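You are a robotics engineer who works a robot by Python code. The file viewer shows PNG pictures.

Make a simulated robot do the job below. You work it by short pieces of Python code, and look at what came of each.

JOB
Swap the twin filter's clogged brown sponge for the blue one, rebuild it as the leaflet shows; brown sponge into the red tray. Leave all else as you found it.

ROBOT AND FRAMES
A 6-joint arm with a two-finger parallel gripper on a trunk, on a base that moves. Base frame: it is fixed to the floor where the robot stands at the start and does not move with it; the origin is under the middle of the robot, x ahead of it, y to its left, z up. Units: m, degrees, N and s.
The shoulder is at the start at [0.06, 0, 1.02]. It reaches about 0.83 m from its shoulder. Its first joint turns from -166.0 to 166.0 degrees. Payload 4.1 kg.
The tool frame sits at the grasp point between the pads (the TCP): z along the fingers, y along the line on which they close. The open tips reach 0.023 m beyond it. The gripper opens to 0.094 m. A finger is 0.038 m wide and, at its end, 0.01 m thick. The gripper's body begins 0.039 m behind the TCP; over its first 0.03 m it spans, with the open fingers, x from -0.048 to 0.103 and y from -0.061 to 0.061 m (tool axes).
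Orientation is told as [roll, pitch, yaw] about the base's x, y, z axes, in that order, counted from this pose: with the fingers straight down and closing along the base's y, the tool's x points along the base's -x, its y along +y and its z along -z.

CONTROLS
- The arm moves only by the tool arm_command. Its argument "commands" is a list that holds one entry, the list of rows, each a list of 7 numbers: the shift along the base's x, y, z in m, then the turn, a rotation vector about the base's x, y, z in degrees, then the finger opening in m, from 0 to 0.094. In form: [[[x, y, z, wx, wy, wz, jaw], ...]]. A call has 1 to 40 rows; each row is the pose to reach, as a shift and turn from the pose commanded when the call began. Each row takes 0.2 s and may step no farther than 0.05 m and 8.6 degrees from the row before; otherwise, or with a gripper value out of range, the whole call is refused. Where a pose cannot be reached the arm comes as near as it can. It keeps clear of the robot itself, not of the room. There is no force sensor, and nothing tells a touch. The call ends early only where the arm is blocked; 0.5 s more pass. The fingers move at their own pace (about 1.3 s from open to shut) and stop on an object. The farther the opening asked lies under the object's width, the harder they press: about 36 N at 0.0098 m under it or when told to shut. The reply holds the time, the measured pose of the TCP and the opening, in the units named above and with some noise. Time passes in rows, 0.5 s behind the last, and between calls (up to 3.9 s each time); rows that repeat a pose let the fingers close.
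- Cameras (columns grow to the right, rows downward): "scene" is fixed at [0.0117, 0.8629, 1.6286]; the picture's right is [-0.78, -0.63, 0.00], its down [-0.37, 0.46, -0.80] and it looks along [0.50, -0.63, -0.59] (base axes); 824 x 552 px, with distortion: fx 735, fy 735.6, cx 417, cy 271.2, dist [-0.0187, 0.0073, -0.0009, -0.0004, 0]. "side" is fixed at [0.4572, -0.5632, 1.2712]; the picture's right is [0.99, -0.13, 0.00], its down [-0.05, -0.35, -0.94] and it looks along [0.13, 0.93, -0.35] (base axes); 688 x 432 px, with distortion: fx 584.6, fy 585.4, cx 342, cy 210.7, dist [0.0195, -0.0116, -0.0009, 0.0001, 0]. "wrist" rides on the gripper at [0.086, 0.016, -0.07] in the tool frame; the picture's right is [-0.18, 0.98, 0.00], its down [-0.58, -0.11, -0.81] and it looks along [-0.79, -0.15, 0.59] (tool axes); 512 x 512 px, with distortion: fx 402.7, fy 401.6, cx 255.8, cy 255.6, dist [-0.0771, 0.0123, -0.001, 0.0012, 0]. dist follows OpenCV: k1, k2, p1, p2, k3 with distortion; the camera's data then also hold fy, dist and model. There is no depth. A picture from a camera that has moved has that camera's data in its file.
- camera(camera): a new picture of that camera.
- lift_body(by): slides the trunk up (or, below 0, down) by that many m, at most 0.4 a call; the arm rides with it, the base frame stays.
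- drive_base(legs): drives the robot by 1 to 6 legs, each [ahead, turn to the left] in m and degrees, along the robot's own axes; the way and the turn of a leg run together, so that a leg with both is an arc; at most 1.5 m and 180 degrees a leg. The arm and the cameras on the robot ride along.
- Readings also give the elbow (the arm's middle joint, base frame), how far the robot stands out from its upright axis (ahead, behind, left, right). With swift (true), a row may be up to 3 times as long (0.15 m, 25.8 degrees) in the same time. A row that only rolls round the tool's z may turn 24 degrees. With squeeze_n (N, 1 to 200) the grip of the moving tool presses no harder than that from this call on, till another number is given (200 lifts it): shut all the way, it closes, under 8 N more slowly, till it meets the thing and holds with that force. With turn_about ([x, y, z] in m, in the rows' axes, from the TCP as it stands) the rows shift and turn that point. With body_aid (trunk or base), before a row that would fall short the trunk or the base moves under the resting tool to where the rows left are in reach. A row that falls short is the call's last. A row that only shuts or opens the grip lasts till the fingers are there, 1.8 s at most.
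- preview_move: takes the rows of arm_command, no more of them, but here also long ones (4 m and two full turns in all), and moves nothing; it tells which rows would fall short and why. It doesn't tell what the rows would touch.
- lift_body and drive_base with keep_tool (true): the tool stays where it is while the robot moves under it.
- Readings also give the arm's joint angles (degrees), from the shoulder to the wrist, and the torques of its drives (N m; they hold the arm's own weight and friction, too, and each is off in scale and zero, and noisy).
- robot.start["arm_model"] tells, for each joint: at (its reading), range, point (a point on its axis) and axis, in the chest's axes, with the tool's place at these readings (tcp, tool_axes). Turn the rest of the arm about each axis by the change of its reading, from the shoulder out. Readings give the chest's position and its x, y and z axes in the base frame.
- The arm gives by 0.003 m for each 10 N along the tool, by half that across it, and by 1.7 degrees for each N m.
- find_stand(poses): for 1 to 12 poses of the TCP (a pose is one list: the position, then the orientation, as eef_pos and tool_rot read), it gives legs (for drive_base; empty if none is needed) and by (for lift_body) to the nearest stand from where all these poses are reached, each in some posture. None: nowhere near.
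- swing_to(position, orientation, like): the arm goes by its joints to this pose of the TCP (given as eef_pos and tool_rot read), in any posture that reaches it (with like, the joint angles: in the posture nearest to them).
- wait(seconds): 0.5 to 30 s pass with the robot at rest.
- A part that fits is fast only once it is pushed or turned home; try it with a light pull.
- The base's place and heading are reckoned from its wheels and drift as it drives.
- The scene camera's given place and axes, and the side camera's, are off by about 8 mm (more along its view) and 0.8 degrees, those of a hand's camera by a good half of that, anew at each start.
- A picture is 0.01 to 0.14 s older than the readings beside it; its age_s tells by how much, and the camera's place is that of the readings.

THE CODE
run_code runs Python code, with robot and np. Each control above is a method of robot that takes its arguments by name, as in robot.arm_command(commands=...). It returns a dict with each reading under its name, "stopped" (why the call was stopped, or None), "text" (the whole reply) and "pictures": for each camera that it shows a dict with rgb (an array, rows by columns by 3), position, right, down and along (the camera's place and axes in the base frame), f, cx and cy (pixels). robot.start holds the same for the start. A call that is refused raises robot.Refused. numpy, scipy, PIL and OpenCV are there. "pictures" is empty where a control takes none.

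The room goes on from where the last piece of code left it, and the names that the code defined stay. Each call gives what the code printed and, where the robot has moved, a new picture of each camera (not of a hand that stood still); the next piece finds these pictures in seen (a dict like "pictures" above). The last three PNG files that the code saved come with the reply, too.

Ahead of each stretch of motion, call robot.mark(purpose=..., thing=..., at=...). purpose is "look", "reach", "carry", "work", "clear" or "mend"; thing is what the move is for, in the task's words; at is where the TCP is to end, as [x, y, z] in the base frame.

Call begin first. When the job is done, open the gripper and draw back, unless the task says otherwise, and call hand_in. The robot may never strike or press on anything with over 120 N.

Request:
begin()

```text
The code runs in /workdir/runs/start0.
time: 0.0
eef_pos: [0.417, -0.1054, 0.9967]
tool_rot: [0.1, 0.0, 0.0]
opening: 0.094
joint angles: [16.5, 6.1, 0.0, 116.7, 0.0, 57.2, -16.5]
joint torques: [0.32, -10.56, -0.07, -7.45, 0.01, 0.02, 0.02]
elbow: [0.1268, -0.0218, 1.3263]
trunk travel left (down, up): [-0.45, 0.14]
robot x, y, heading: [-0.0018, 0.0006, -0.0]
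stands out: [0.467, 0.255, 0.296, 0.268]
chest position: [-0.0011, 0.0004, 1.0198]
chest axes: [[1.0, 0.0, 0.0], [0.0, 1.0, 0.0], [0.0, 0.0, 1.0]]
at 0 s; pictures: scene, wrist, side
```

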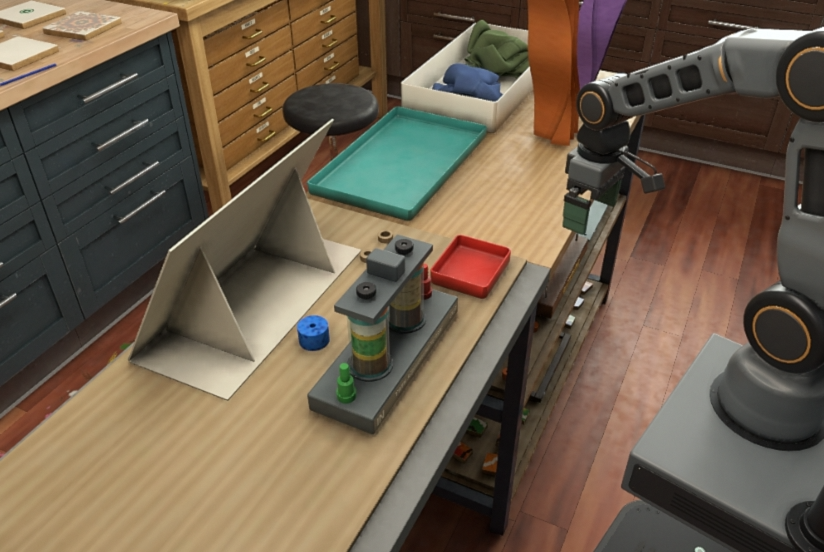

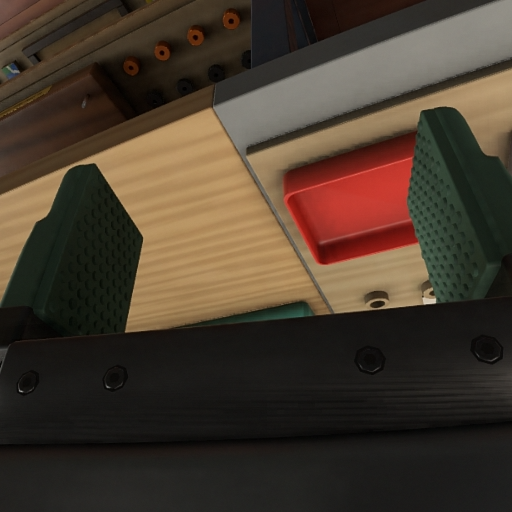

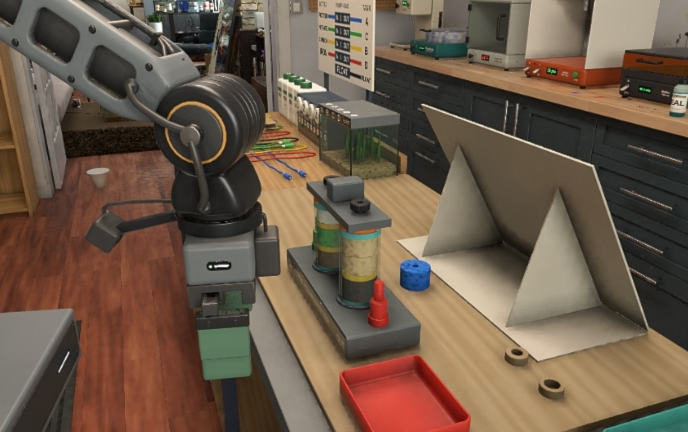

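```python
from PIL import Image
import cv2, json
print(robot.start.keys())
print(robot.start['arm_model'])
print(robot.start['text'])
P=robot.start['pictures']
for k,v in P.items():
    print(k,{a:(b if a!='rgb' else b.shape) for a,b in v.items()})
def crop(img,x0,y0,x1,y1,s,name):
    im=Image.fromarray(img[y0:y1,x0:x1]).resize(((x1-x0)*s,(y1-y0)*s),Image.LANCZOS); im.save(name)
crop(P['scene']['rgb'],280,210,520,450,4,'a.png')
crop(P['side']['rgb'],270,160,490,430,4,'b.png')
```

```text
dict_keys(['stopped', 'text', 'time', 'eef_pos', 'tool_rot', 'opening', 'joint angles', 'joint torques', 'elbow', 'trunk travel left (down, up)', 'robot x, y, heading', 'stands out', 'chest position', 'chest axes', 'pictures', 'arm_model'])
{'at': [16.5, 6.11, 0.0, 116.66, 0.0, 57.22, -16.49], 'range': [[-164.0, 164.0], [-84.0, 118.0], [0.0, 0.0], [2.0, 147.0], [-164.0, 164.0], [-115.0, 115.0], [-172.0, 172.0]], 'point': [[0.06, 0.0, -0.1608], [0.06, 0.0, 0.0001], [0.0696, -0.0029, 0.0932], [0.1264, -0.0197, 0.3066], [0.2321, -0.051, 0.2787], [0.4168, -0.1057, 0.1547], [0.4168, -0.1057, 0.0847]], 'axis': [[0.0, 0.0, -1.0], [0.284, 0.9588, 0.0], [0.0, 0.0, 0.0], [0.284, 0.9588, 0.0], [0.8062, -0.2387, -0.5414], [0.2839, 0.9588, 0.0], [0.0, 0.0, -1.0]], 'slides': [False, False, False, False, False, False, False], 'tcp': [0.4168, -0.1057, -0.0223], 'tool_axes': [[-1.0, 0.0, 0.0], [0.0, 1.0, 0.0], [0.0, 0.0, -1.0]]}
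time: 0.0
eef_pos: [0.417, -0.1054, 0.9967]
tool_rot: [0.1, 0.0, 0.0]
opening: 0.094
joint angles: [16.5, 6.1, 0.0, 116.7, 0.0, 57.2, -16.5]
joint torques: [0.32, -10.56, -0.07, -7.45, 0.01, 0.02, 0.02]
elbow: [0.1268, -0.0218, 1.3263]
trunk travel left (down, up): [-0.45, 0.14]
robot x, y, heading: [-0.0018, 0.0006, -0.0]
stands out: [0.467, 0.255, 0.296, 0.268]
chest position: [-0.0011, 0.0004, 1.0198]
chest axes: [[1.0, 0.0, 0.0], [0.0, 1.0, 0.0], [0.0, 0.0, 1.0]]
scene {'position': array([0.0117, 0.8629, 1.6286]), 'right': array([-0.7801, -0.6257,  0.    ]), 'down': array([-0.3723,  0.4642, -0.8037]), 'along': array([ 0.5029, -0.627 , -0.595 ]), 'f': 735.0, 'cx': 417.0, 'cy': 271.2, 'fy': 735.6, 'dist': array([-0.0187,  0.0073, -0.0009, -0.0004,  0.    ]), 'model': 'radial', 'age_s': 0.052, 'rgb': (552, 824, 3)}
wrist {'position': array([ 0.33  , -0.0894,  1.0667]), 'right': array([0.1838, 0.983 , 0.0012]), 'down': array([ 0.5816, -0.1097,  0.8059]), 'along': array([ 0.7924, -0.1474, -0.5919]), 'f': 402.7, 'cx': 255.8, 'cy': 255.6, 'fy': 401.6, 'dist': array([-0.0771,  0.0123, -0.001 ,  0.0012,  0.    ]), 'model': 'radial', 'age_s': 0.034, 'rgb': (512, 512, 3)}
side {'position': array([ 0.4572, -0.5632,  1.2712]), 'right': array([ 0.991 , -0.1341,  0.    ]), 'down': array([-0.0473, -0.3492, -0.9359]), 'along': array([ 0.1255,  0.9274, -0.3523]), 'f': 584.6, 'cx': 342.0, 'cy': 210.7, 'fy': 585.4, 'dist': array([ 0.0195, -0.0116, -0.0009,  0.0001,  0.    ]), 'model': 'radial', 'age_s': 0.037, 'rgb': (432, 688, 3)}
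at 0 s; pictures: a.png, b.png
```

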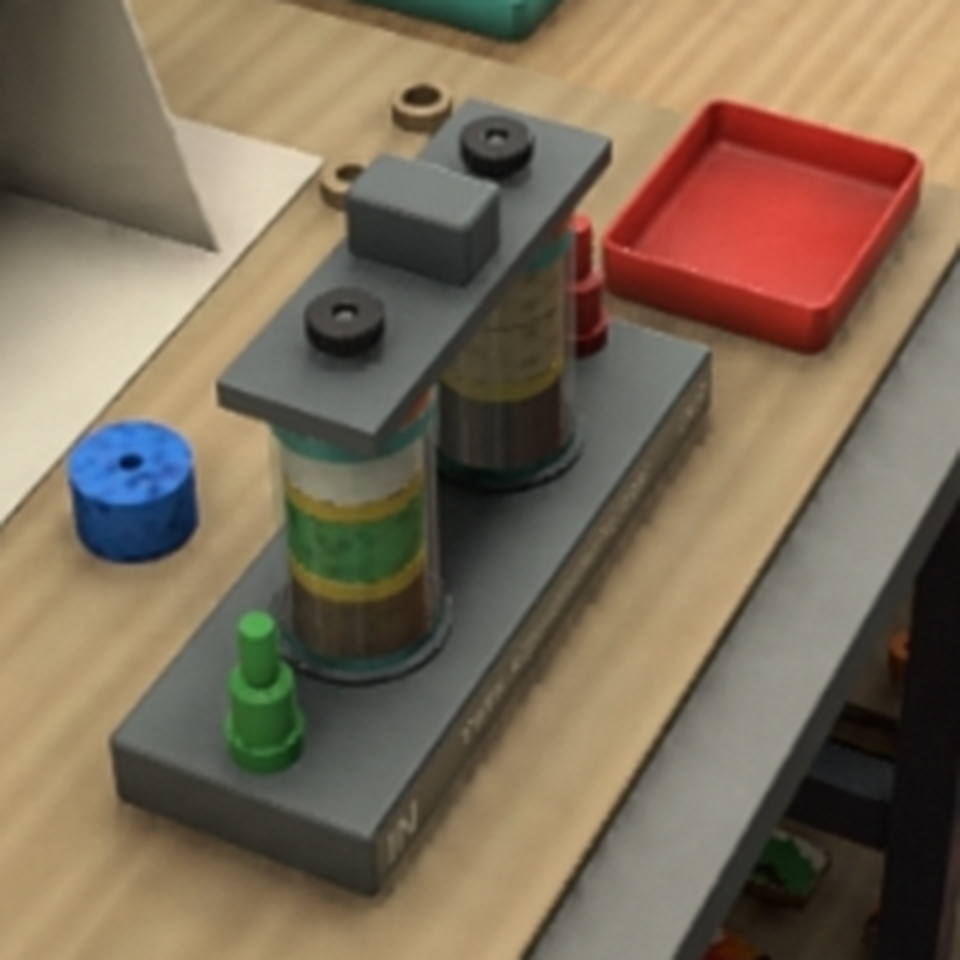

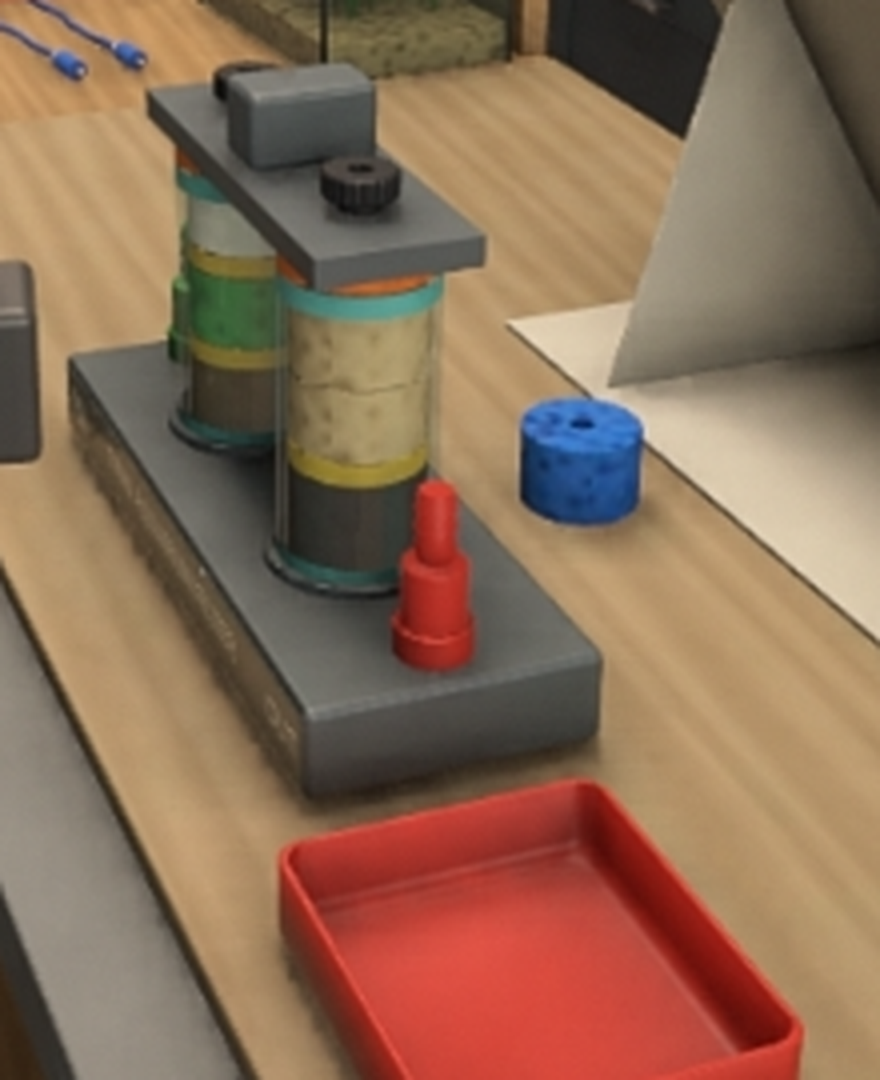

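```python
def K(c): return np.array([[c['f'],0,c['cx']],[0,c['fy'],c['cy']],[0,0,1.]])
def Rm(c):
    R=np.array([c['right'],c['down'],c['along']],float)
    u,s,vt=np.linalg.svd(R); return u@vt
def ray(c,uv):
    p=cv2.undistortPoints(np.array([[uv]],float),K(c),np.array(c['dist'],float))[0,0]
    d=Rm(c).T@np.array([p[0],p[1],1.]); return np.array(c['position'],float),d/np.linalg.norm(d)
def proj(c,X):
    X=np.atleast_2d(np.array(X,float)); Y=(X-np.array(c['position']))@Rm(c).T
    return cv2.projectPoints(Y,np.zeros(3),np.zeros(3),K(c),np.array(c['dist'],float))[0][:,0,:]
def tri(*obs):
    A=np.zeros((3,3));b=np.zeros(3);rs=[]
    for c,uv in obs:
        o,d=ray(c,uv);M=np.eye(3)-np.outer(d,d);A+=M;b+=M@o;rs.append((o,d))
    X=np.linalg.solve(A,b)
    return X,[round(float(np.linalg.norm(np.cross(X-o,d))),4) for o,d in rs]
def onz(c,uv,z):
    o,d=ray(c,uv);return o+d*(z-o[2])/d[2]
def avg(cam,n=8):
    ims=[];c=None
    for i in range(n):
        c=robot.camera(camera=cam)['pictures'][cam];ims.append(c['rgb'].astype(float))
    c=dict(c);c['rgb']=np.clip(np.mean(ims,0)+.5,0,255).astype(np.uint8);return c
S0=avg('scene');D0=avg('side')
np.set_printoptions(precision=4,suppress=True)
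def sc(u,v): return (280+(u+.5)/4-.5,210+(v+.5)/4-.5)
def sd(u,v): return (270+(u+.5)/4-.5,160+(v+.5)/4-.5)
pts={'nutOUT':((497,137),(360,169)),'blue top':((131,461),(582,423)),'red tip':((581,219),(436,487)),
'base OUT near top':((711,348),(305,714)),'bridge OUT near top':((610,141),(315,262)),'bridge OUT far top':((468,99),(484,236)),'bridge IN near top':((378,432),(148,91)),'base IN near top':((376,838),(69,357)),
'tray near +y':((820,318),(286,853)),'tray far +y':((607,245),(587,782))}
for k,(a,b) in pts.items(): print(k,*tri((S0,sc(*a)),(D0,sd(*b))))
for k,(a,b) in {'board top -y':((333,120),(595,166)),'board top +y':((169,250),(421,104)),'foot -y near':((360,249),(538,361)),'foot +y near':((228,399),(397,241)),'ring1':((385,235),(551,385)),'ring2':((367,254),(516,353))}.items(): print(k,*tri((S0,a),(D0,b)))
crop(S0['rgb'],110,100,400,420,3,'a.png')
crop(D0['rgb'],380,80,688,420,3,'b.png')
crop(S0['rgb'],320,230,450,400,7,'c.png')
```

```text
nutOUT [0.5856 0.1715 1.0079] [0.0065, 0.0065]
blue top [0.6949 0.2711 0.8577] [0.0065, 0.0065]
red tip [0.6004 0.1005 0.9234] [0.007, 0.007]
base OUT near top [0.554  0.07   0.8613] [0.0072, 0.0072]
bridge OUT near top [0.5646 0.129  0.9923] [0.0069, 0.0069]
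bridge OUT far top [0.6233 0.1431 0.9934] [0.0074, 0.0074]
bridge IN near top [0.5232 0.3114 0.992 ] [0.0046, 0.0046]
base IN near top [0.4897 0.3579 0.8581] [0.0039, 0.0039]
tray near +y [0.539  0.0124 0.8508] [0.0057, 0.0057]
tray far +y [0.637  0.0335 0.8541] [0.0079, 0.0079]
board top -y [0.8425 0.0506 1.0852] [0.0079, 0.0079]
board top +y [0.7417 0.4583 1.0845] [0.0056, 0.0056]
foot -y near [0.8022 0.0392 0.829 ] [0.0103, 0.0103]
foot +y near [0.7037 0.4431 0.8248] [0.0051, 0.0051]
ring1 [ 0.7899 -0.0189  0.8361] [0.0098, 0.0098]
ring2 [0.7755 0.0494 0.8358] [0.0094, 0.0094]
at 0 s; pictures: a.png, b.png, c.png
```

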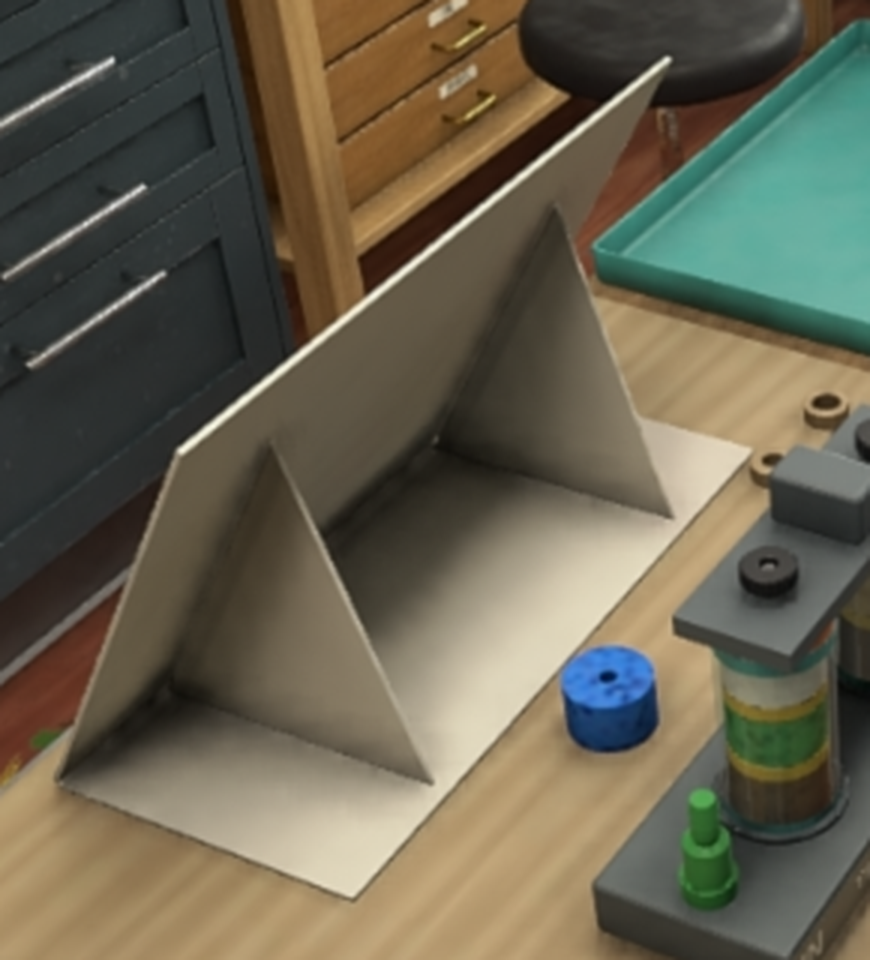

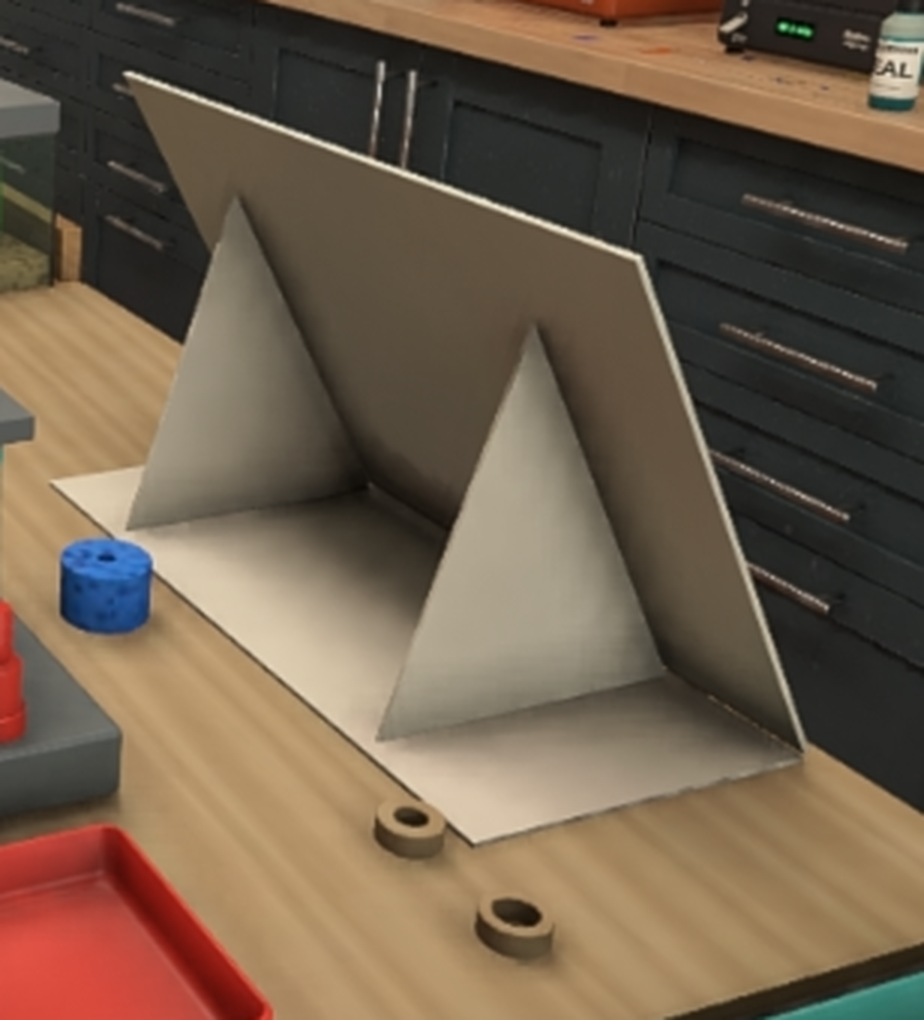

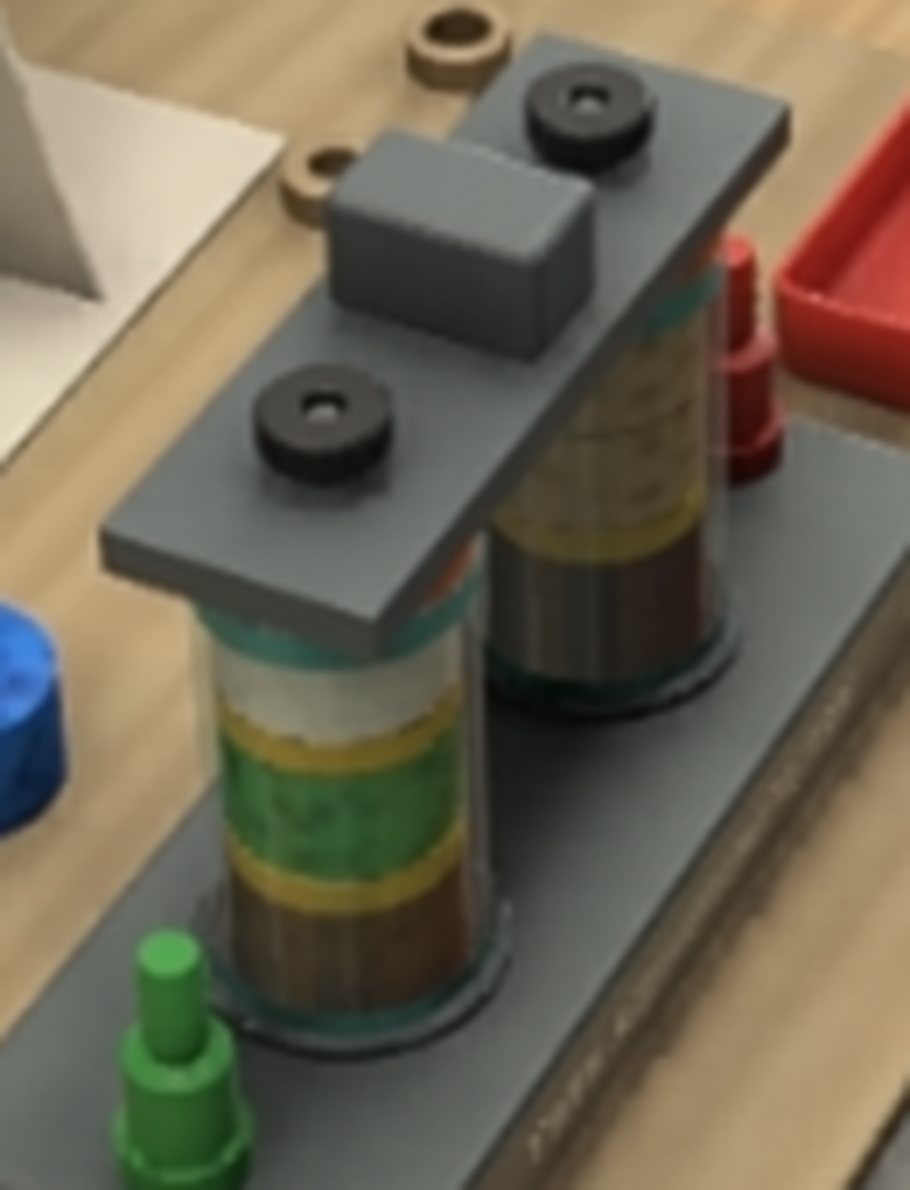

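```python
crop(S0['rgb'],400,200,824,552,3,'a.png')
crop(D0['rgb'],0,0,400,432,3,'b.png')
for uv in [(549,266),(400,552),(527,262),(350,552),(130,362),(0,460),(310,200)]: print('table',uv,onz(S0,uv,0.825))
print(tri((S0,(715,335)),(D0,(70,310))))
print(tri((S0,(632,455)),(D0,(70,310))))
print(tri((S0,(130,362)),(D0,(380+802/3,80+757/3))))
print(onz(D0,(380+802/3,80+757/3),0.828),onz(S0,(130,362),0.828))
print([m for m in dir(robot) if not m.startswith('_')])
```

```text
table (549, 266) [ 0.5098 -0.1498  0.825 ]
table (400, 552) [0.3484 0.4761 0.825 ]
table (527, 262) [ 0.5484 -0.1351  0.825 ]
table (350, 552) [0.3957 0.5141 0.825 ]
table (130, 362) [0.8934 0.4875 0.825 ]
table (0, 460) [0.8643 0.7129 0.825 ]
table (310, 200) [ 1.0255 -0.0395  0.825 ]
(array([0.2027, 0.0211, 0.9497]), [0.0378, 0.0378])
(array([0.1835, 0.1903, 0.858 ]), [0.003, 0.003])
(array([1.1865, 0.3709, 0.5993]), [0.0306, 0.0306])
[0.9691 0.0741 0.828 ] [0.8901 0.4889 0.828 ]
['Refused', 'start']
at 0 s; pictures: a.png, b.png
```

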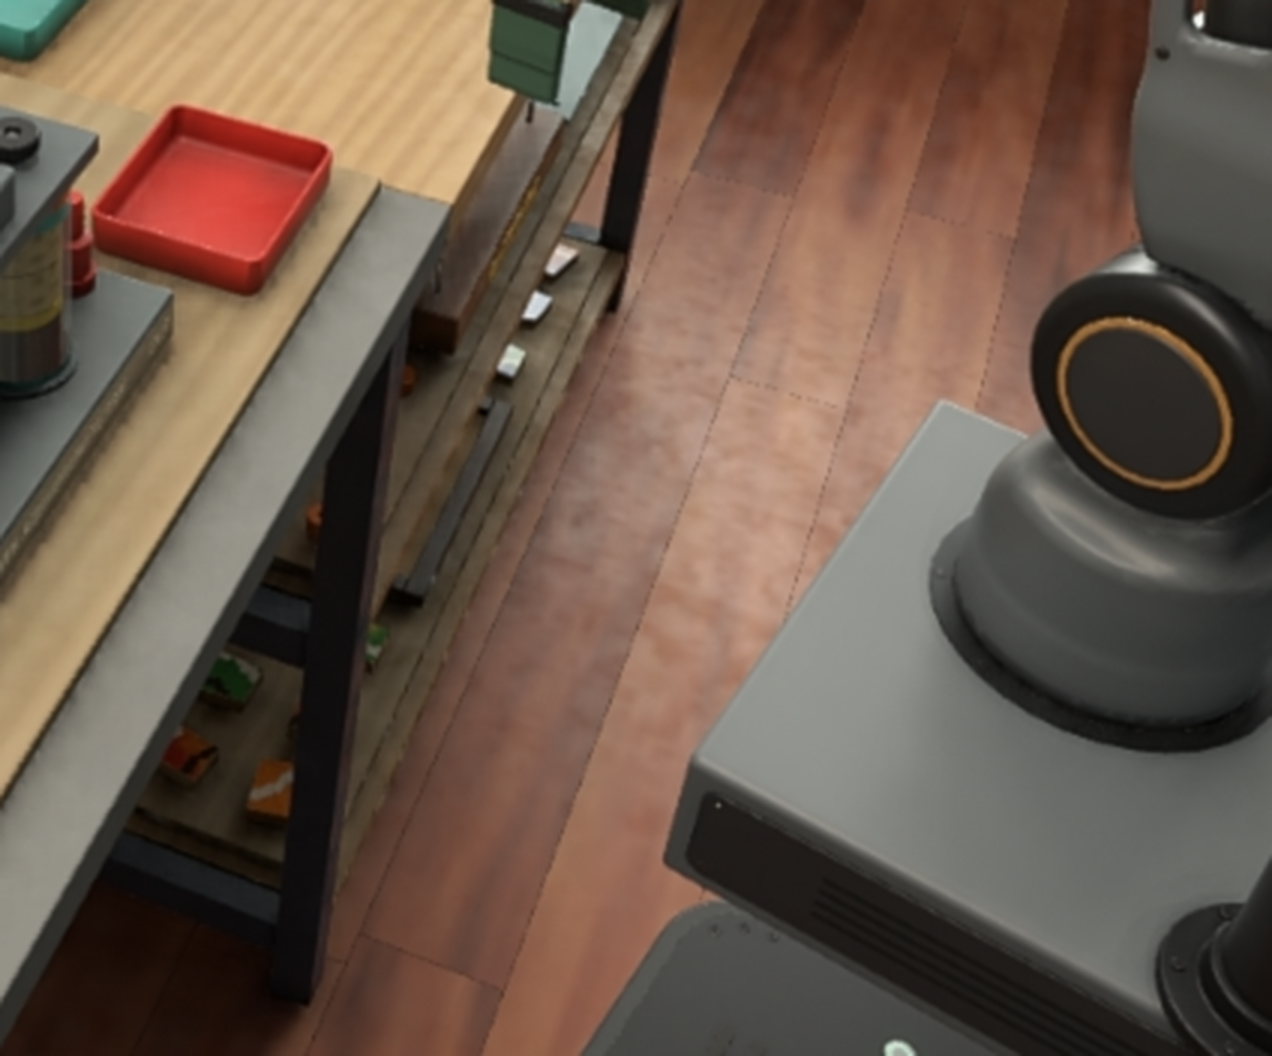

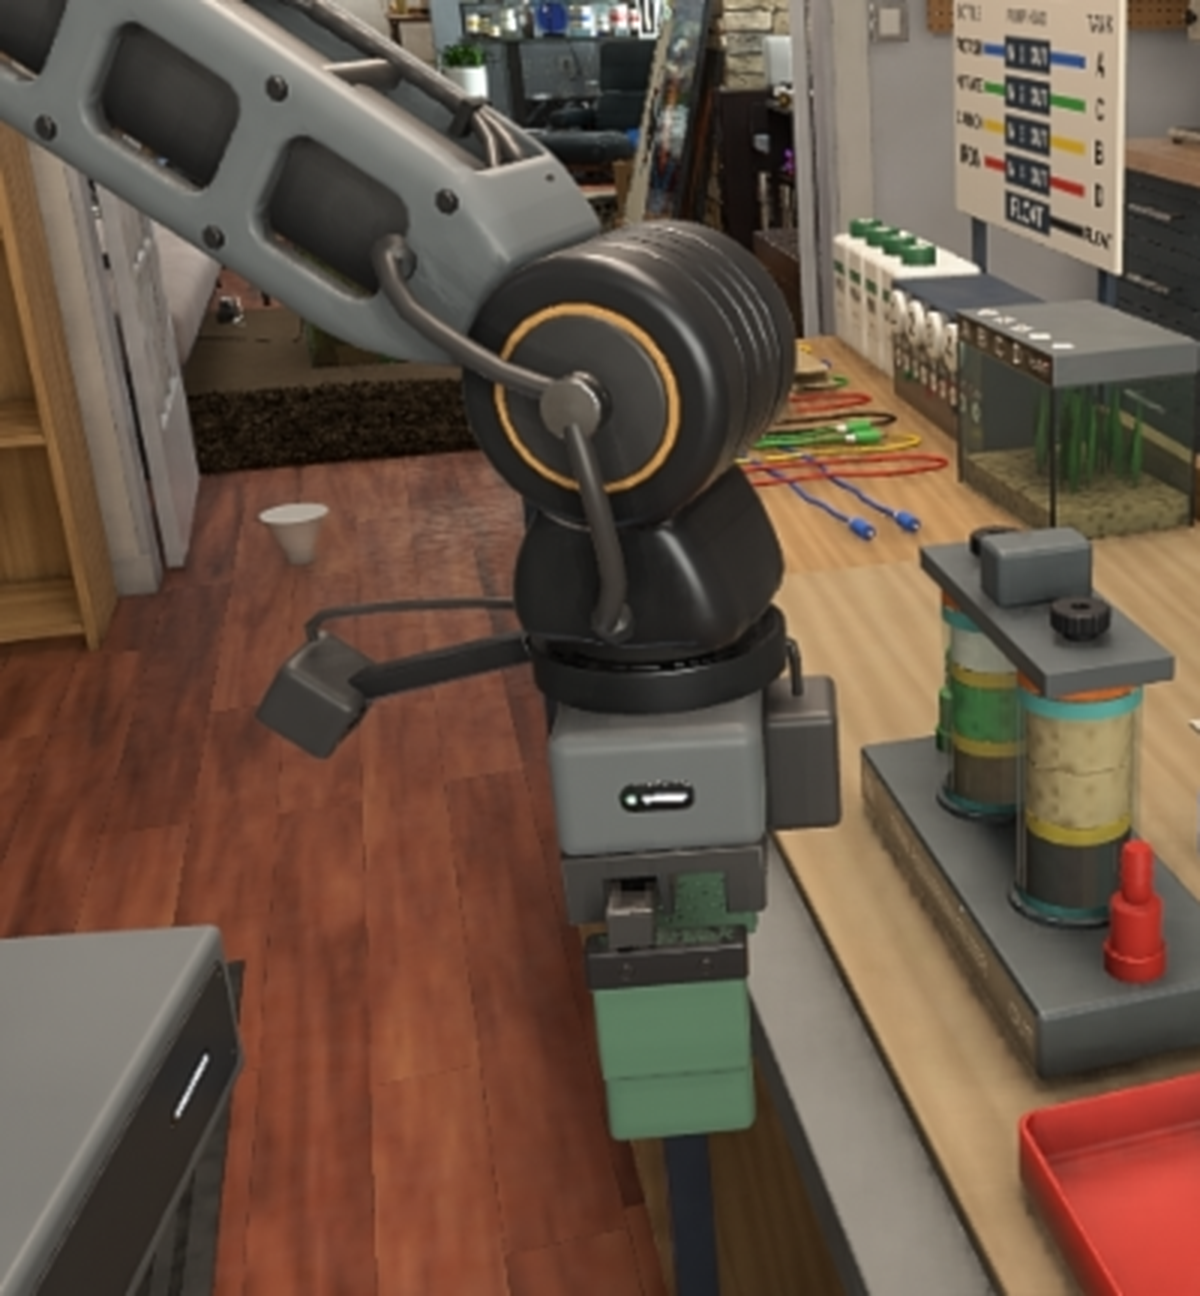

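```python
from scipy.spatial.transform import Rotation as Rot
from scipy.optimize import least_squares, minimize
TH=np.radians(14.0); N=np.array([np.cos(TH),np.sin(TH),0]); T=np.array([-np.sin(TH),np.cos(TH),0]); Z=np.array([0,0,1.])
def nt(p): return np.array([p@N,p@T,p[2]])
def xyz(n,t,z): return n*N+t*T+z*Z
def c3(u,v): return (400+u/3,200+v/3)
print('leg foot',nt(onz(S0,c3(310,1003),0)),nt(onz(S0,c3(272,995),0)),'next leg',nt(onz(S0,c3(618,312),0)))
for z in (0.2,0.25,0.3,0.35,0.4,0.5): print('base corner',z,onz(S0,c3(680,915),z),onz(S0,c3(582,1054),z),onz(D0,(244/3,962/3),z))
AM=robot.start['arm_model']
R0=np.array([[-1,0,0],[0,1,0],[0,0,-1.]])
def fk(q):
    R=np.eye(3);p=np.zeros(3);pts=[]
    for i in range(7):
        a=np.array(AM['axis'][i],float);pt=np.array(AM['point'][i])
        pts.append(R@pt+p)
        if np.linalg.norm(a)<.5: continue
        Ri=Rot.from_rotvec(a/np.linalg.norm(a)*np.radians(q[i]-AM['at'][i])).as_matrix()
        p=p+R@(pt-Ri@pt);R=R@Ri
    return R@np.array(AM['tcp'])+p,R@np.array(AM['tool_axes']).T,pts
def rpy2R(r): return Rot.from_euler('xyz',r,degrees=True).as_matrix()@R0
def R2rpy(R): return Rot.from_matrix(R@R0.T).as_euler('xyz',degrees=True)
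W=P['wrist'];Rt=rpy2R(robot.start['tool_rot'])
camp=Rt.T@(W['position']-np.array(robot.start['eef_pos']));camR=Rm(W)@Rt
print(camp,camR)
def wcam(p,R):
    c=dict(W);c['position']=p+R@camp;M=camR@R.T;c['right'],c['down'],c['along']=M;return c
for k in [(0.8425,0.0506,1.0852),(0.7417,0.4583,1.0845),(0.9691,0.0741,0.828),(0.8901,0.4889,0.828),(0.5856,0.1715,1.0079),(0.6949,0.2711,0.8577),(0.554,0.07,0.86),(0.4897,0.3579,0.858)]: print(nt(np.array(k)))
```

```text
leg foot [ 0.4778 -0.2444  0.    ] [ 0.5094 -0.2383  0.    ] next leg [ 0.4555 -1.2655  0.    ]
base corner 0.2 [ 0.281  -0.2409  0.2   ] [ 0.2834 -0.0879  0.2   ] [-0.1999  1.3075  0.2   ]
base corner 0.25 [ 0.2716 -0.2023  0.25  ] [ 0.2739 -0.0546  0.25  ] [-0.1692  1.2202  0.25  ]
base corner 0.3 [ 0.2621 -0.1636  0.3   ] [ 0.2644 -0.0213  0.3   ] [-0.1385  1.1328  0.3   ]
base corner 0.35 [ 0.2527 -0.125   0.35  ] [0.2549 0.0119 0.35  ] [-0.1079  1.0455  0.35  ]
base corner 0.4 [ 0.2433 -0.0864  0.4   ] [0.2453 0.0452 0.4   ] [-0.0772  0.9582  0.4   ]
base corner 0.5 [ 0.2244 -0.0091  0.5   ] [0.2263 0.1118 0.5   ] [-0.0159  0.7836  0.5   ]
[ 0.087   0.0161 -0.07  ] [[-0.1838  0.983   0.0005]
 [-0.5817 -0.1083 -0.8062]
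 [-0.7924 -0.1485  0.5917]]
[ 0.8297 -0.1547  1.0852]
[0.8305 0.2653 1.0845]
[ 0.9582 -0.1625  0.828 ]
[0.9819 0.259  0.828 ]
[0.6097 0.0247 1.0079]
[0.7398 0.0949 0.8577]
[ 0.5545 -0.0661  0.86  ]
[0.5617 0.2288 0.858 ]
at 0 s; pictures: none, as the robot has not moved
```

```python
def chestT(x,y,h,z): return np.array([x,y,z]),Rot.from_euler('z',h,degrees=True).as_matrix()
cp,cR=chestT(0.172,0.022,14,1.16)
def fkw(q,cp,cR):
    p,R,pts=fk(q);return cp+cR@p,cR@R,[cp+cR@a for a in pts]
B=np.array([xyz(0.83,-0.157,1.085),xyz(0.83,0.263,1.085),xyz(0.975,0.263,0.828),xyz(0.975,-0.157,0.828)])
def bp(u,v): return B[0]+u*(B[1]-B[0])+v*(B[3]-B[0])
mask=np.zeros((512,512),np.uint8)
cv2.fillPoly(mask,[np.array([(0,512),(0,300),(35,222),(65,170),(95,163),(143,238),(126,333),(438,303),(407,205),(420,110),(455,106),(512,170),(512,512)])],1)
dt=cv2.distanceTransform(np.pad(1-mask,1),cv2.DIST_L2,3)[1:-1,1:-1]
G=np.array([bp(u,v) for u in np.linspace(0.02,.98,15) for v in np.linspace(0.02,.98,11)])
nb=np.cross(B[1]-B[0],B[0]-B[3]);nb/=np.linalg.norm(nb);print(nb)
def score(x,ret=False):
    q=[x[0],x[1],0,x[2],x[3],x[4],x[5]]
    p,R,pts=fkw(q,cp,cR);c=wcam(p,R);uv=proj(c,G);d=c['position']-G;r=np.linalg.norm(d,axis=1);cs=d@nb/r
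    front=(-d@c['along'])/r>0.6
    ok=(uv>0).all(1)&(uv<511).all(1)&front
    v=np.zeros(len(G));v[ok]=np.minimum(dt[uv[ok,1].astype(int),uv[ok,0].astype(int)]/6,1)
    res=np.clip(cs,0,1)/r
    s=np.mean(v*np.sqrt(res))
    low=min(p[2]-0.03,pts[5][2]-0.08)
    if ret: return q,p,R,c,v.mean(),res.mean()
    return -s+10*max(0,1.13-low)
from scipy.optimize import differential_evolution
for rng in [(100,168),(-168,-100)]:
    r=differential_evolution(score,[(-40,40),(0,100),(10,80),(-60,60),(-20,110),rng],seed=1,maxiter=60,popsize=12,tol=1e-3,polish=False)
    q,p,R,c,v,res=score(r.x,True);print(np.round(q,1),nt(p),R2rpy(R),nt(c['position']),v,res,r.fun);print(proj(c,B))
```

```text
[0.8451 0.2107 0.4914]
[ 12.   58.3   0.   31.   29.   73.4 156.9] [ 0.9081 -0.0799  1.1858] [ -22.3895   25.5454 -164.1887] [ 0.9626 -0.1198  1.2762] 0.896969696969697 1.5816545688909496 -1.0771644867596069
[[467.6471 321.7842]
 [-41.0552 185.7596]
 [125.8821   7.634 ]
 [510.1913  17.631 ]]
[ -20.1   61.5    0.    21.4  -28.9   79.5 -164.3] [0.8922 0.1322 1.2078] [  24.9261   23.503  -155.3545] [0.9404 0.1564 1.3069] 0.8721998985969659 1.5144056970751074 -1.0290175489018474
[[562.449  155.4757]
 [ -7.0725 322.6948]
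 [ -0.2068  62.5509]
 [375.09    -2.9766]]
at 0 s; pictures: none, as the robot has not moved
```

```python
robot.mark(purpose='look',thing='leaflet',at=[0.834,0.344,1.208])
r=robot.lift_body(by=0.135);print(r['text'])
r=robot.drive_base(legs=[[0.175,14]]);print(r['text'])
```

```text
time: 2.2
eef_pos: [0.4162, -0.105, 1.1332]
tool_rot: [0.1, 0.0, 0.0]
opening: 0.094
joint angles: [16.5, 6.2, 0.0, 116.8, 0.0, 57.0, -16.5]
joint torques: [0.5, -10.98, -0.04, -7.67, 0.04, 0.11, -0.02]
elbow: [0.1277, -0.0177, 1.4649]
trunk travel left (down, up): [-0.585, 0.005]
robot x, y, heading: [-0.0018, 0.0006, -0.0]
stands out: [0.467, 0.255, 0.296, 0.268]
chest position: [0.0008, -0.0004, 1.1545]
chest axes: [[1.0, 0.0, 0.0], [0.0, 1.0, -0.0001], [0.0, 0.0001, 1.0]]
time: 3.9
eef_pos: [0.6001, 0.0189, 1.1317]
tool_rot: [0.0, 0.0, 14.0]
opening: 0.094
joint angles: [16.5, 6.3, 0.0, 116.6, 0.0, 57.1, -16.5]
joint torques: [0.31, -10.84, -0.11, -7.13, 0.02, 0.04, -0.03]
elbow: [0.2983, 0.0314, 1.4633]
trunk travel left (down, up): [-0.586, 0.004]
robot x, y, heading: [0.1694, 0.0215, 14.1]
stands out: [0.468, 0.264, 0.296, 0.268]
chest position: [0.17, 0.0205, 1.1561]
chest axes: [[0.9705, 0.2412, -0.0004], [-0.2412, 0.9705, -0.0001], [0.0003, 0.0002, 1.0]]
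at 4 s; pictures: scene, wrist, side
```

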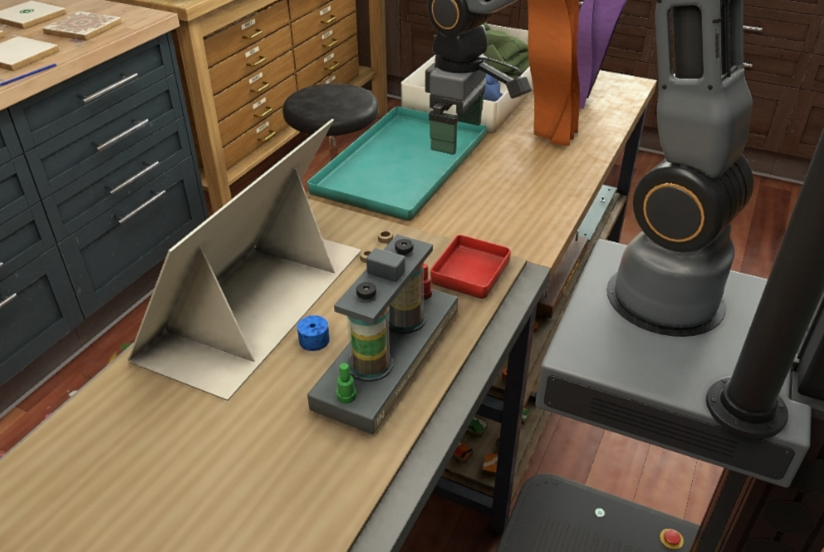

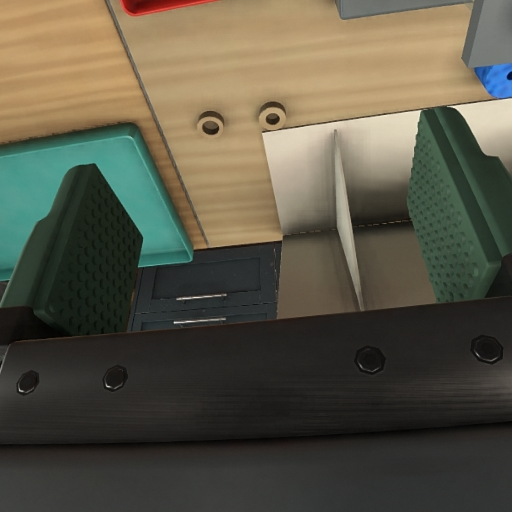

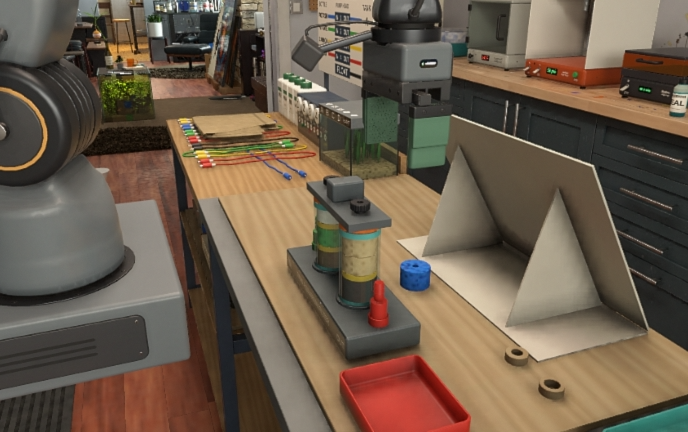

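```python
import pickle
from scipy.spatial.transform import Slerp
LOG={}
def state(n=6,cam='wrist'):
    ps=[];Rs=[];ims=[];op=[];cps=[];cRs=[];qs=[]
    for i in range(n):
        r=robot.camera(camera=cam);c=r['pictures'][cam]
        ims.append(c['rgb'].astype(float));cps.append(c['position']);cRs.append(Rm(c))
        if 'eef_pos' in r:
            ps.append(r['eef_pos']);Rs.append(rpy2R(r['tool_rot']));op.append(r['opening']);qs.append(r['joint angles'])
    c=dict(c);c['rgb']=np.clip(np.mean(ims,0)+.5,0,255).astype(np.uint8)
    c['position']=np.mean(cps,0);M=Rot.from_matrix(np.array(cRs)).mean().as_matrix();c['right'],c['down'],c['along']=M
    if ps:
        c['p']=np.mean(ps,0);c['R']=Rot.from_matrix(np.array(Rs)).mean().as_matrix();c['op']=np.mean(op);c['q']=np.mean(qs,0);c['psd']=np.std(ps,0)
    c['last']={k:v for k,v in r.items() if k!='pictures'}
    return c
w=state();LOG['w1']=w;print(w['last']);print(w.get('p'),w.get('psd'),w['position'])
```

```text
{'stopped': None, 'text': 'taken', 'taken': ''}
None None [0.513  0.0131 1.2023]
at 4 s; pictures: none, as the robot has not moved
```

```python
cs=[robot.camera(camera='wrist')['pictures']['wrist'] for i in range(8)]
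for c in cs: print(c['position'],c['right'],c['along'],c['age_s'])
Rt=rpy2R(r['tool_rot']);print(Rt.T@(cs[0]['position']-np.array(r['eef_pos'])),Rm(cs[0])@Rt)
cp=np.array(r['chest position']);cR=np.array(r['chest axes']).T
print(fkw(r['joint angles'],cp,cR)[:2],r['eef_pos'])
q0=np.array(r['joint angles']);q1=np.array([-20.1,61.5,0,21.4,-28.9,79.5,-163])
for s in np.linspace(0,1,11):
    p,R,pts=fkw(q0+s*(q1-q0),cp,cR);print(round(s,1),nt(p),nt(wcam(p,R)['position']),R2rpy(R))
```

```text
[0.513  0.0131 1.2023] [-0.0591  0.9983 -0.0012] [ 0.804   0.0468 -0.5927] 0.036
[0.513  0.0131 1.2023] [-0.0591  0.9983 -0.0012] [ 0.804   0.0468 -0.5927] 0.036
[0.513  0.0131 1.2023] [-0.0591  0.9983 -0.0012] [ 0.804   0.0468 -0.5927] 0.036
[0.513  0.0131 1.2023] [-0.0591  0.9983 -0.0012] [ 0.804   0.0468 -0.5927] 0.036
[0.513  0.0131 1.2023] [-0.0591  0.9983 -0.0012] [ 0.804   0.0468 -0.5927] 0.036
[0.513  0.0131 1.2023] [-0.0591  0.9983 -0.0012] [ 0.804   0.0468 -0.5927] 0.036
[0.513  0.0131 1.2023] [-0.0591  0.9983 -0.0012] [ 0.804   0.0468 -0.5927] 0.036
[0.513  0.0131 1.2023] [-0.0591  0.9983 -0.0012] [ 0.804   0.0468 -0.5927] 0.036
[ 0.0859  0.0154 -0.0706] [[-0.1842  0.9829  0.0012]
 [-0.5827 -0.1082 -0.8054]
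 [-0.7915 -0.1491  0.5927]]
(array([0.6006, 0.0184, 1.1327]), array([[-0.9705, -0.2414, -0.0005],
       [-0.2414,  0.9705, -0.0002],
       [ 0.0006, -0.0001, -1.    ]])) [0.6001, 0.0189, 1.1317]
0.0 [ 0.5872 -0.1274  1.1327] [ 0.5003 -0.1113  1.2027] [-0.0035  0.0308 13.967 ]
0.1 [ 0.635  -0.1218  1.1463] [ 0.5463 -0.1326  1.2151] [-3.0531 -0.139  33.7172]
0.2 [ 0.6811 -0.1104  1.1582] [ 0.6001 -0.146   1.2282] [-6.0785  1.4156 53.1097]
0.3 [ 0.7245 -0.0935  1.1686] [ 0.6592 -0.1487  1.2422] [-8.3644  4.5794 72.0361]
0.4 [ 0.7643 -0.0715  1.1775] [ 0.7202 -0.1386  1.2568] [-9.3002  8.9787 90.5311]
0.5 [ 0.7998 -0.0449  1.185 ] [ 0.7794 -0.115   1.271 ] [ -8.4219  14.0476 108.8118]
0.6 [ 0.8302 -0.0143  1.1912] [ 0.833  -0.0783  1.284 ] [ -5.4172  19.0874 127.2165]
0.7 [0.8549 0.0194 1.196 ] [ 0.8777 -0.0304  1.2947] [ -0.174   23.3131 146.0489]
0.8 [0.8733 0.0553 1.1996] [0.911  0.0263 1.3019] [  7.0796  25.9282 165.3456]
0.9 [0.8852 0.0926 1.202 ] [0.9314 0.0884 1.3049] [  15.6313   26.2764 -175.3221]
1.0 [0.8903 0.1303 1.2033] [0.9381 0.1524 1.3031] [  24.3838   24.0368 -156.773 ]
at 4 s; pictures: none, as the robot has not moved
```

```python
camp=np.array([0.0862,0.0157,-0.0702]);camR=Rm(cs[0])@Rt
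class C: pass
CMD=C();CMD.p=np.array([0.6001,0.0186,1.132]);CMD.R=rpy2R([0,0,14.0]);CMD.j=0.094
def rows_of(poses):
    return [[*map(float,p-CMD.p),*map(float,Rot.from_matrix(R@CMD.R.T).as_rotvec(degrees=True)),float(j)] for p,R,j in poses]
LAST={}
def send(poses,show=True,**kw):
    global LAST
    for i in range(0,len(poses),40):
        ch=poses[i:i+40]
        r=robot.arm_command(commands=[rows_of(ch)],**kw);LAST=r
        if r['stopped']:
            print('STOPPED',r['text']);CMD.p=np.array(r['eef_pos']);CMD.R=rpy2R(r['tool_rot']);CMD.j=ch[-1][2];raise RuntimeError('stopped')
        CMD.p,CMD.R,CMD.j=np.array(ch[-1][0]),np.array(ch[-1][1]),ch[-1][2]
    if show: print('t',r['time'],'ntz',nt(np.array(r['eef_pos'])),'err mm',np.round(1000*nt(np.array(r['eef_pos'])-CMD.p),1),'rot',r['tool_rot'],'open',r['opening'],'q',r['joint angles'],'tq',r['joint torques'])
    return r
def ease(n): 
    s=np.linspace(0,1,n+1)[1:];return 0.6*s+0.4*(3*s**2-2*s**3)
poses=[]
pa,Ra,_=fkw(q0,cp,cR)
for s in ease(26):
    p,R,_=fkw(q0+s*(q1-q0),cp,cR);poses.append((p,R,0.094))
print(robot.preview_move(commands=[rows_of(poses)])['text'])
```

```text
would fall short: row 26 (row 26: the arm is stretched; short by 0.01 m and 349.0 degrees; another posture of the arm reaches the last pose; with body_aid the robot looks for a place from which the rows are in reach)
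at 4 s; pictures: scene, wrist, side
```

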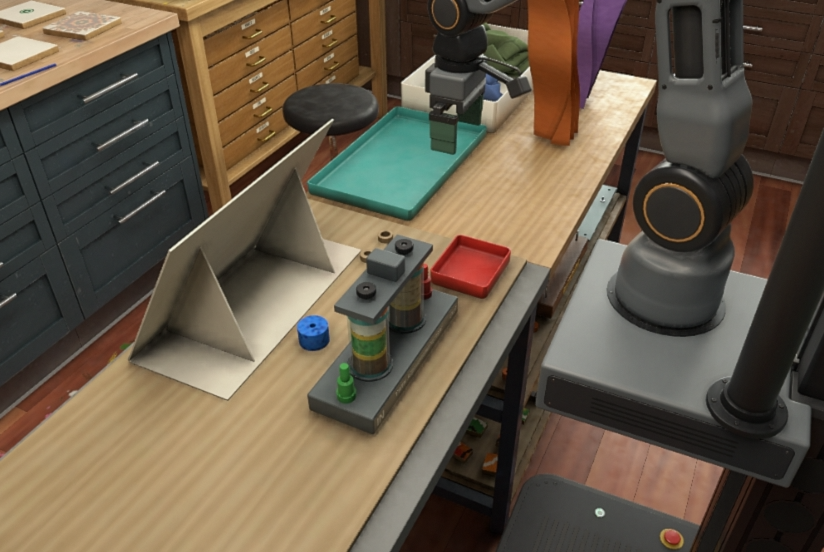

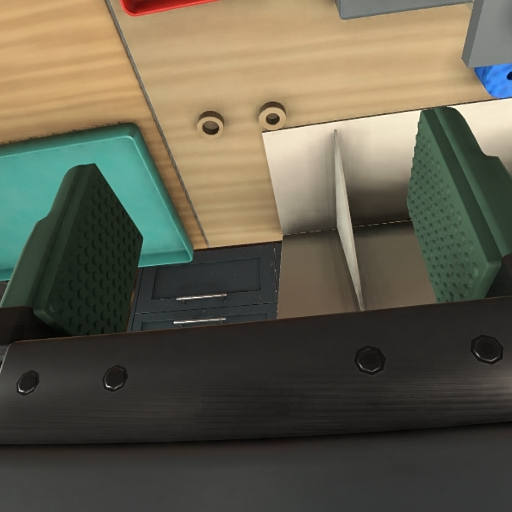

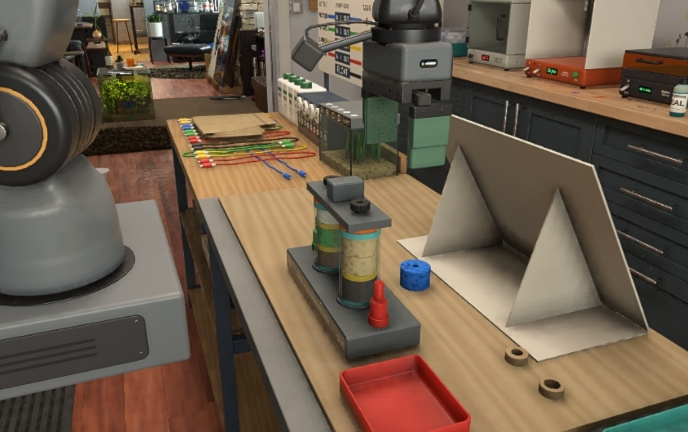

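```python
def rows_of(poses):
    out=[];prev=np.zeros(3)
    for p,R,j in poses:
        v=Rot.from_matrix(R@CMD.R.T).as_rotvec(degrees=True);a=np.linalg.norm(v)
        if a>1e-6:
            v=min([v+360*k*v/a for k in (-1,0,1)],key=lambda u:np.linalg.norm(u-prev))
        prev=v;out.append([*map(float,p-CMD.p),*map(float,v),float(j)])
    return out
t=robot.preview_move(commands=[rows_of(poses)])['text'];print(t)
if 'would fall short' not in t:
    send(poses)
    w=state(10);LOG['leaf1']=w
    Image.fromarray(w['rgb'][:340][::-1,::-1]).resize((1536,1020),Image.LANCZOS).save('a.png')
```

```text
every row is in reach
Traceback (most recent call last):
  File "code10", line 12, in <module>
    send(poses)
    ~~~~^^^^^^^
  File "code9", line 12, in send
    r=robot.arm_command(commands=[rows_of(ch)],**kw);LAST=r
Refused: row 12 steps farther than a row can; nothing moved
at 4 s; pictures: scene, wrist, side
```

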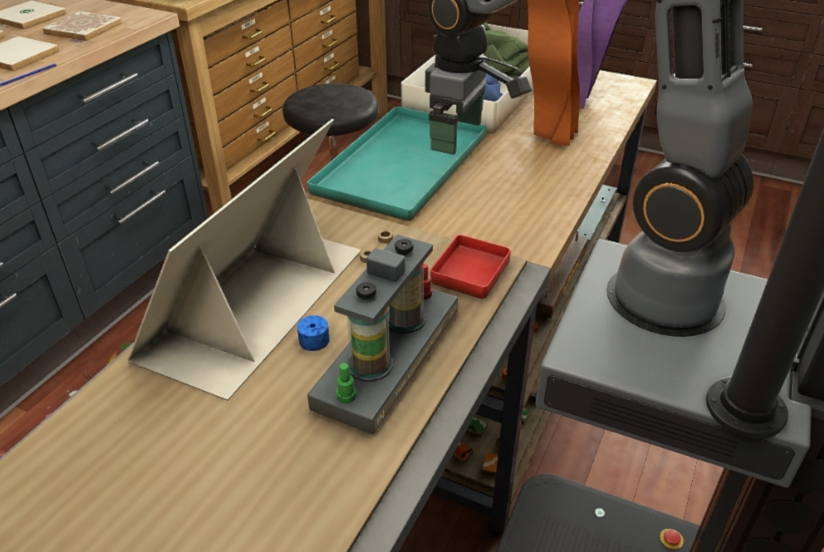

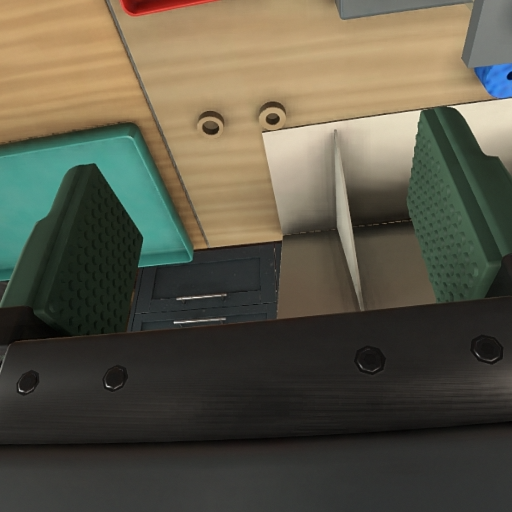

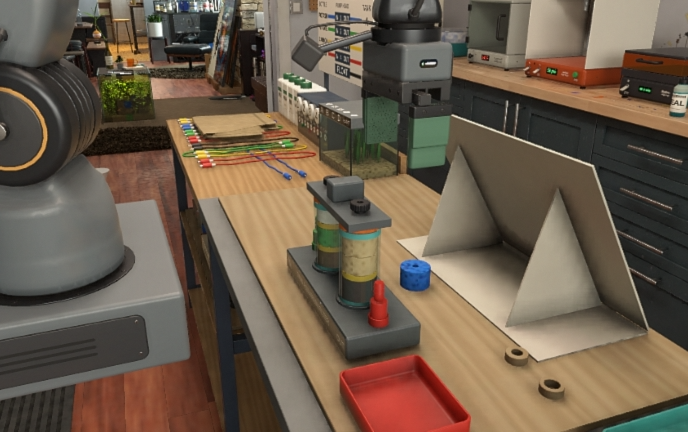

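```python
def steps(poses):
    rw=np.array([[0]*7]+rows_of(poses));d=np.diff(rw,axis=0);return np.linalg.norm(d[:,:3],axis=1).max(),np.linalg.norm(d[:,3:6],axis=1).max()
for n in range(26,41):
    poses=[(*fkw(q0+s*(q1-q0),cp,cR)[:2],0.094) for s in ease(n)]
    if steps(poses)[1]<8.4: break
print(n,steps(poses))
send(poses)
w=state(10);LOG['leaf1']=w
Image.fromarray(w['rgb'][:340][::-1,::-1]).resize((1536,1020),Image.LANCZOS).save('a.png')
```

```text
27 (np.float64(0.02002733174580623), np.float64(8.338802271640455))
t 9.8 ntz [0.8889 0.1305 1.203 ] err mm [-1.4  0.3 -0.3] rot [24.4, 24.0, -156.8] open 0.094 q [-20.1, 61.5, 0.0, 21.5, -29.0, 79.6, -163.0] tq [0.77, -23.02, 0.04, -7.9, -0.44, -0.42, 0.01]
at 10 s; pictures: scene, wrist, side, a.png
```

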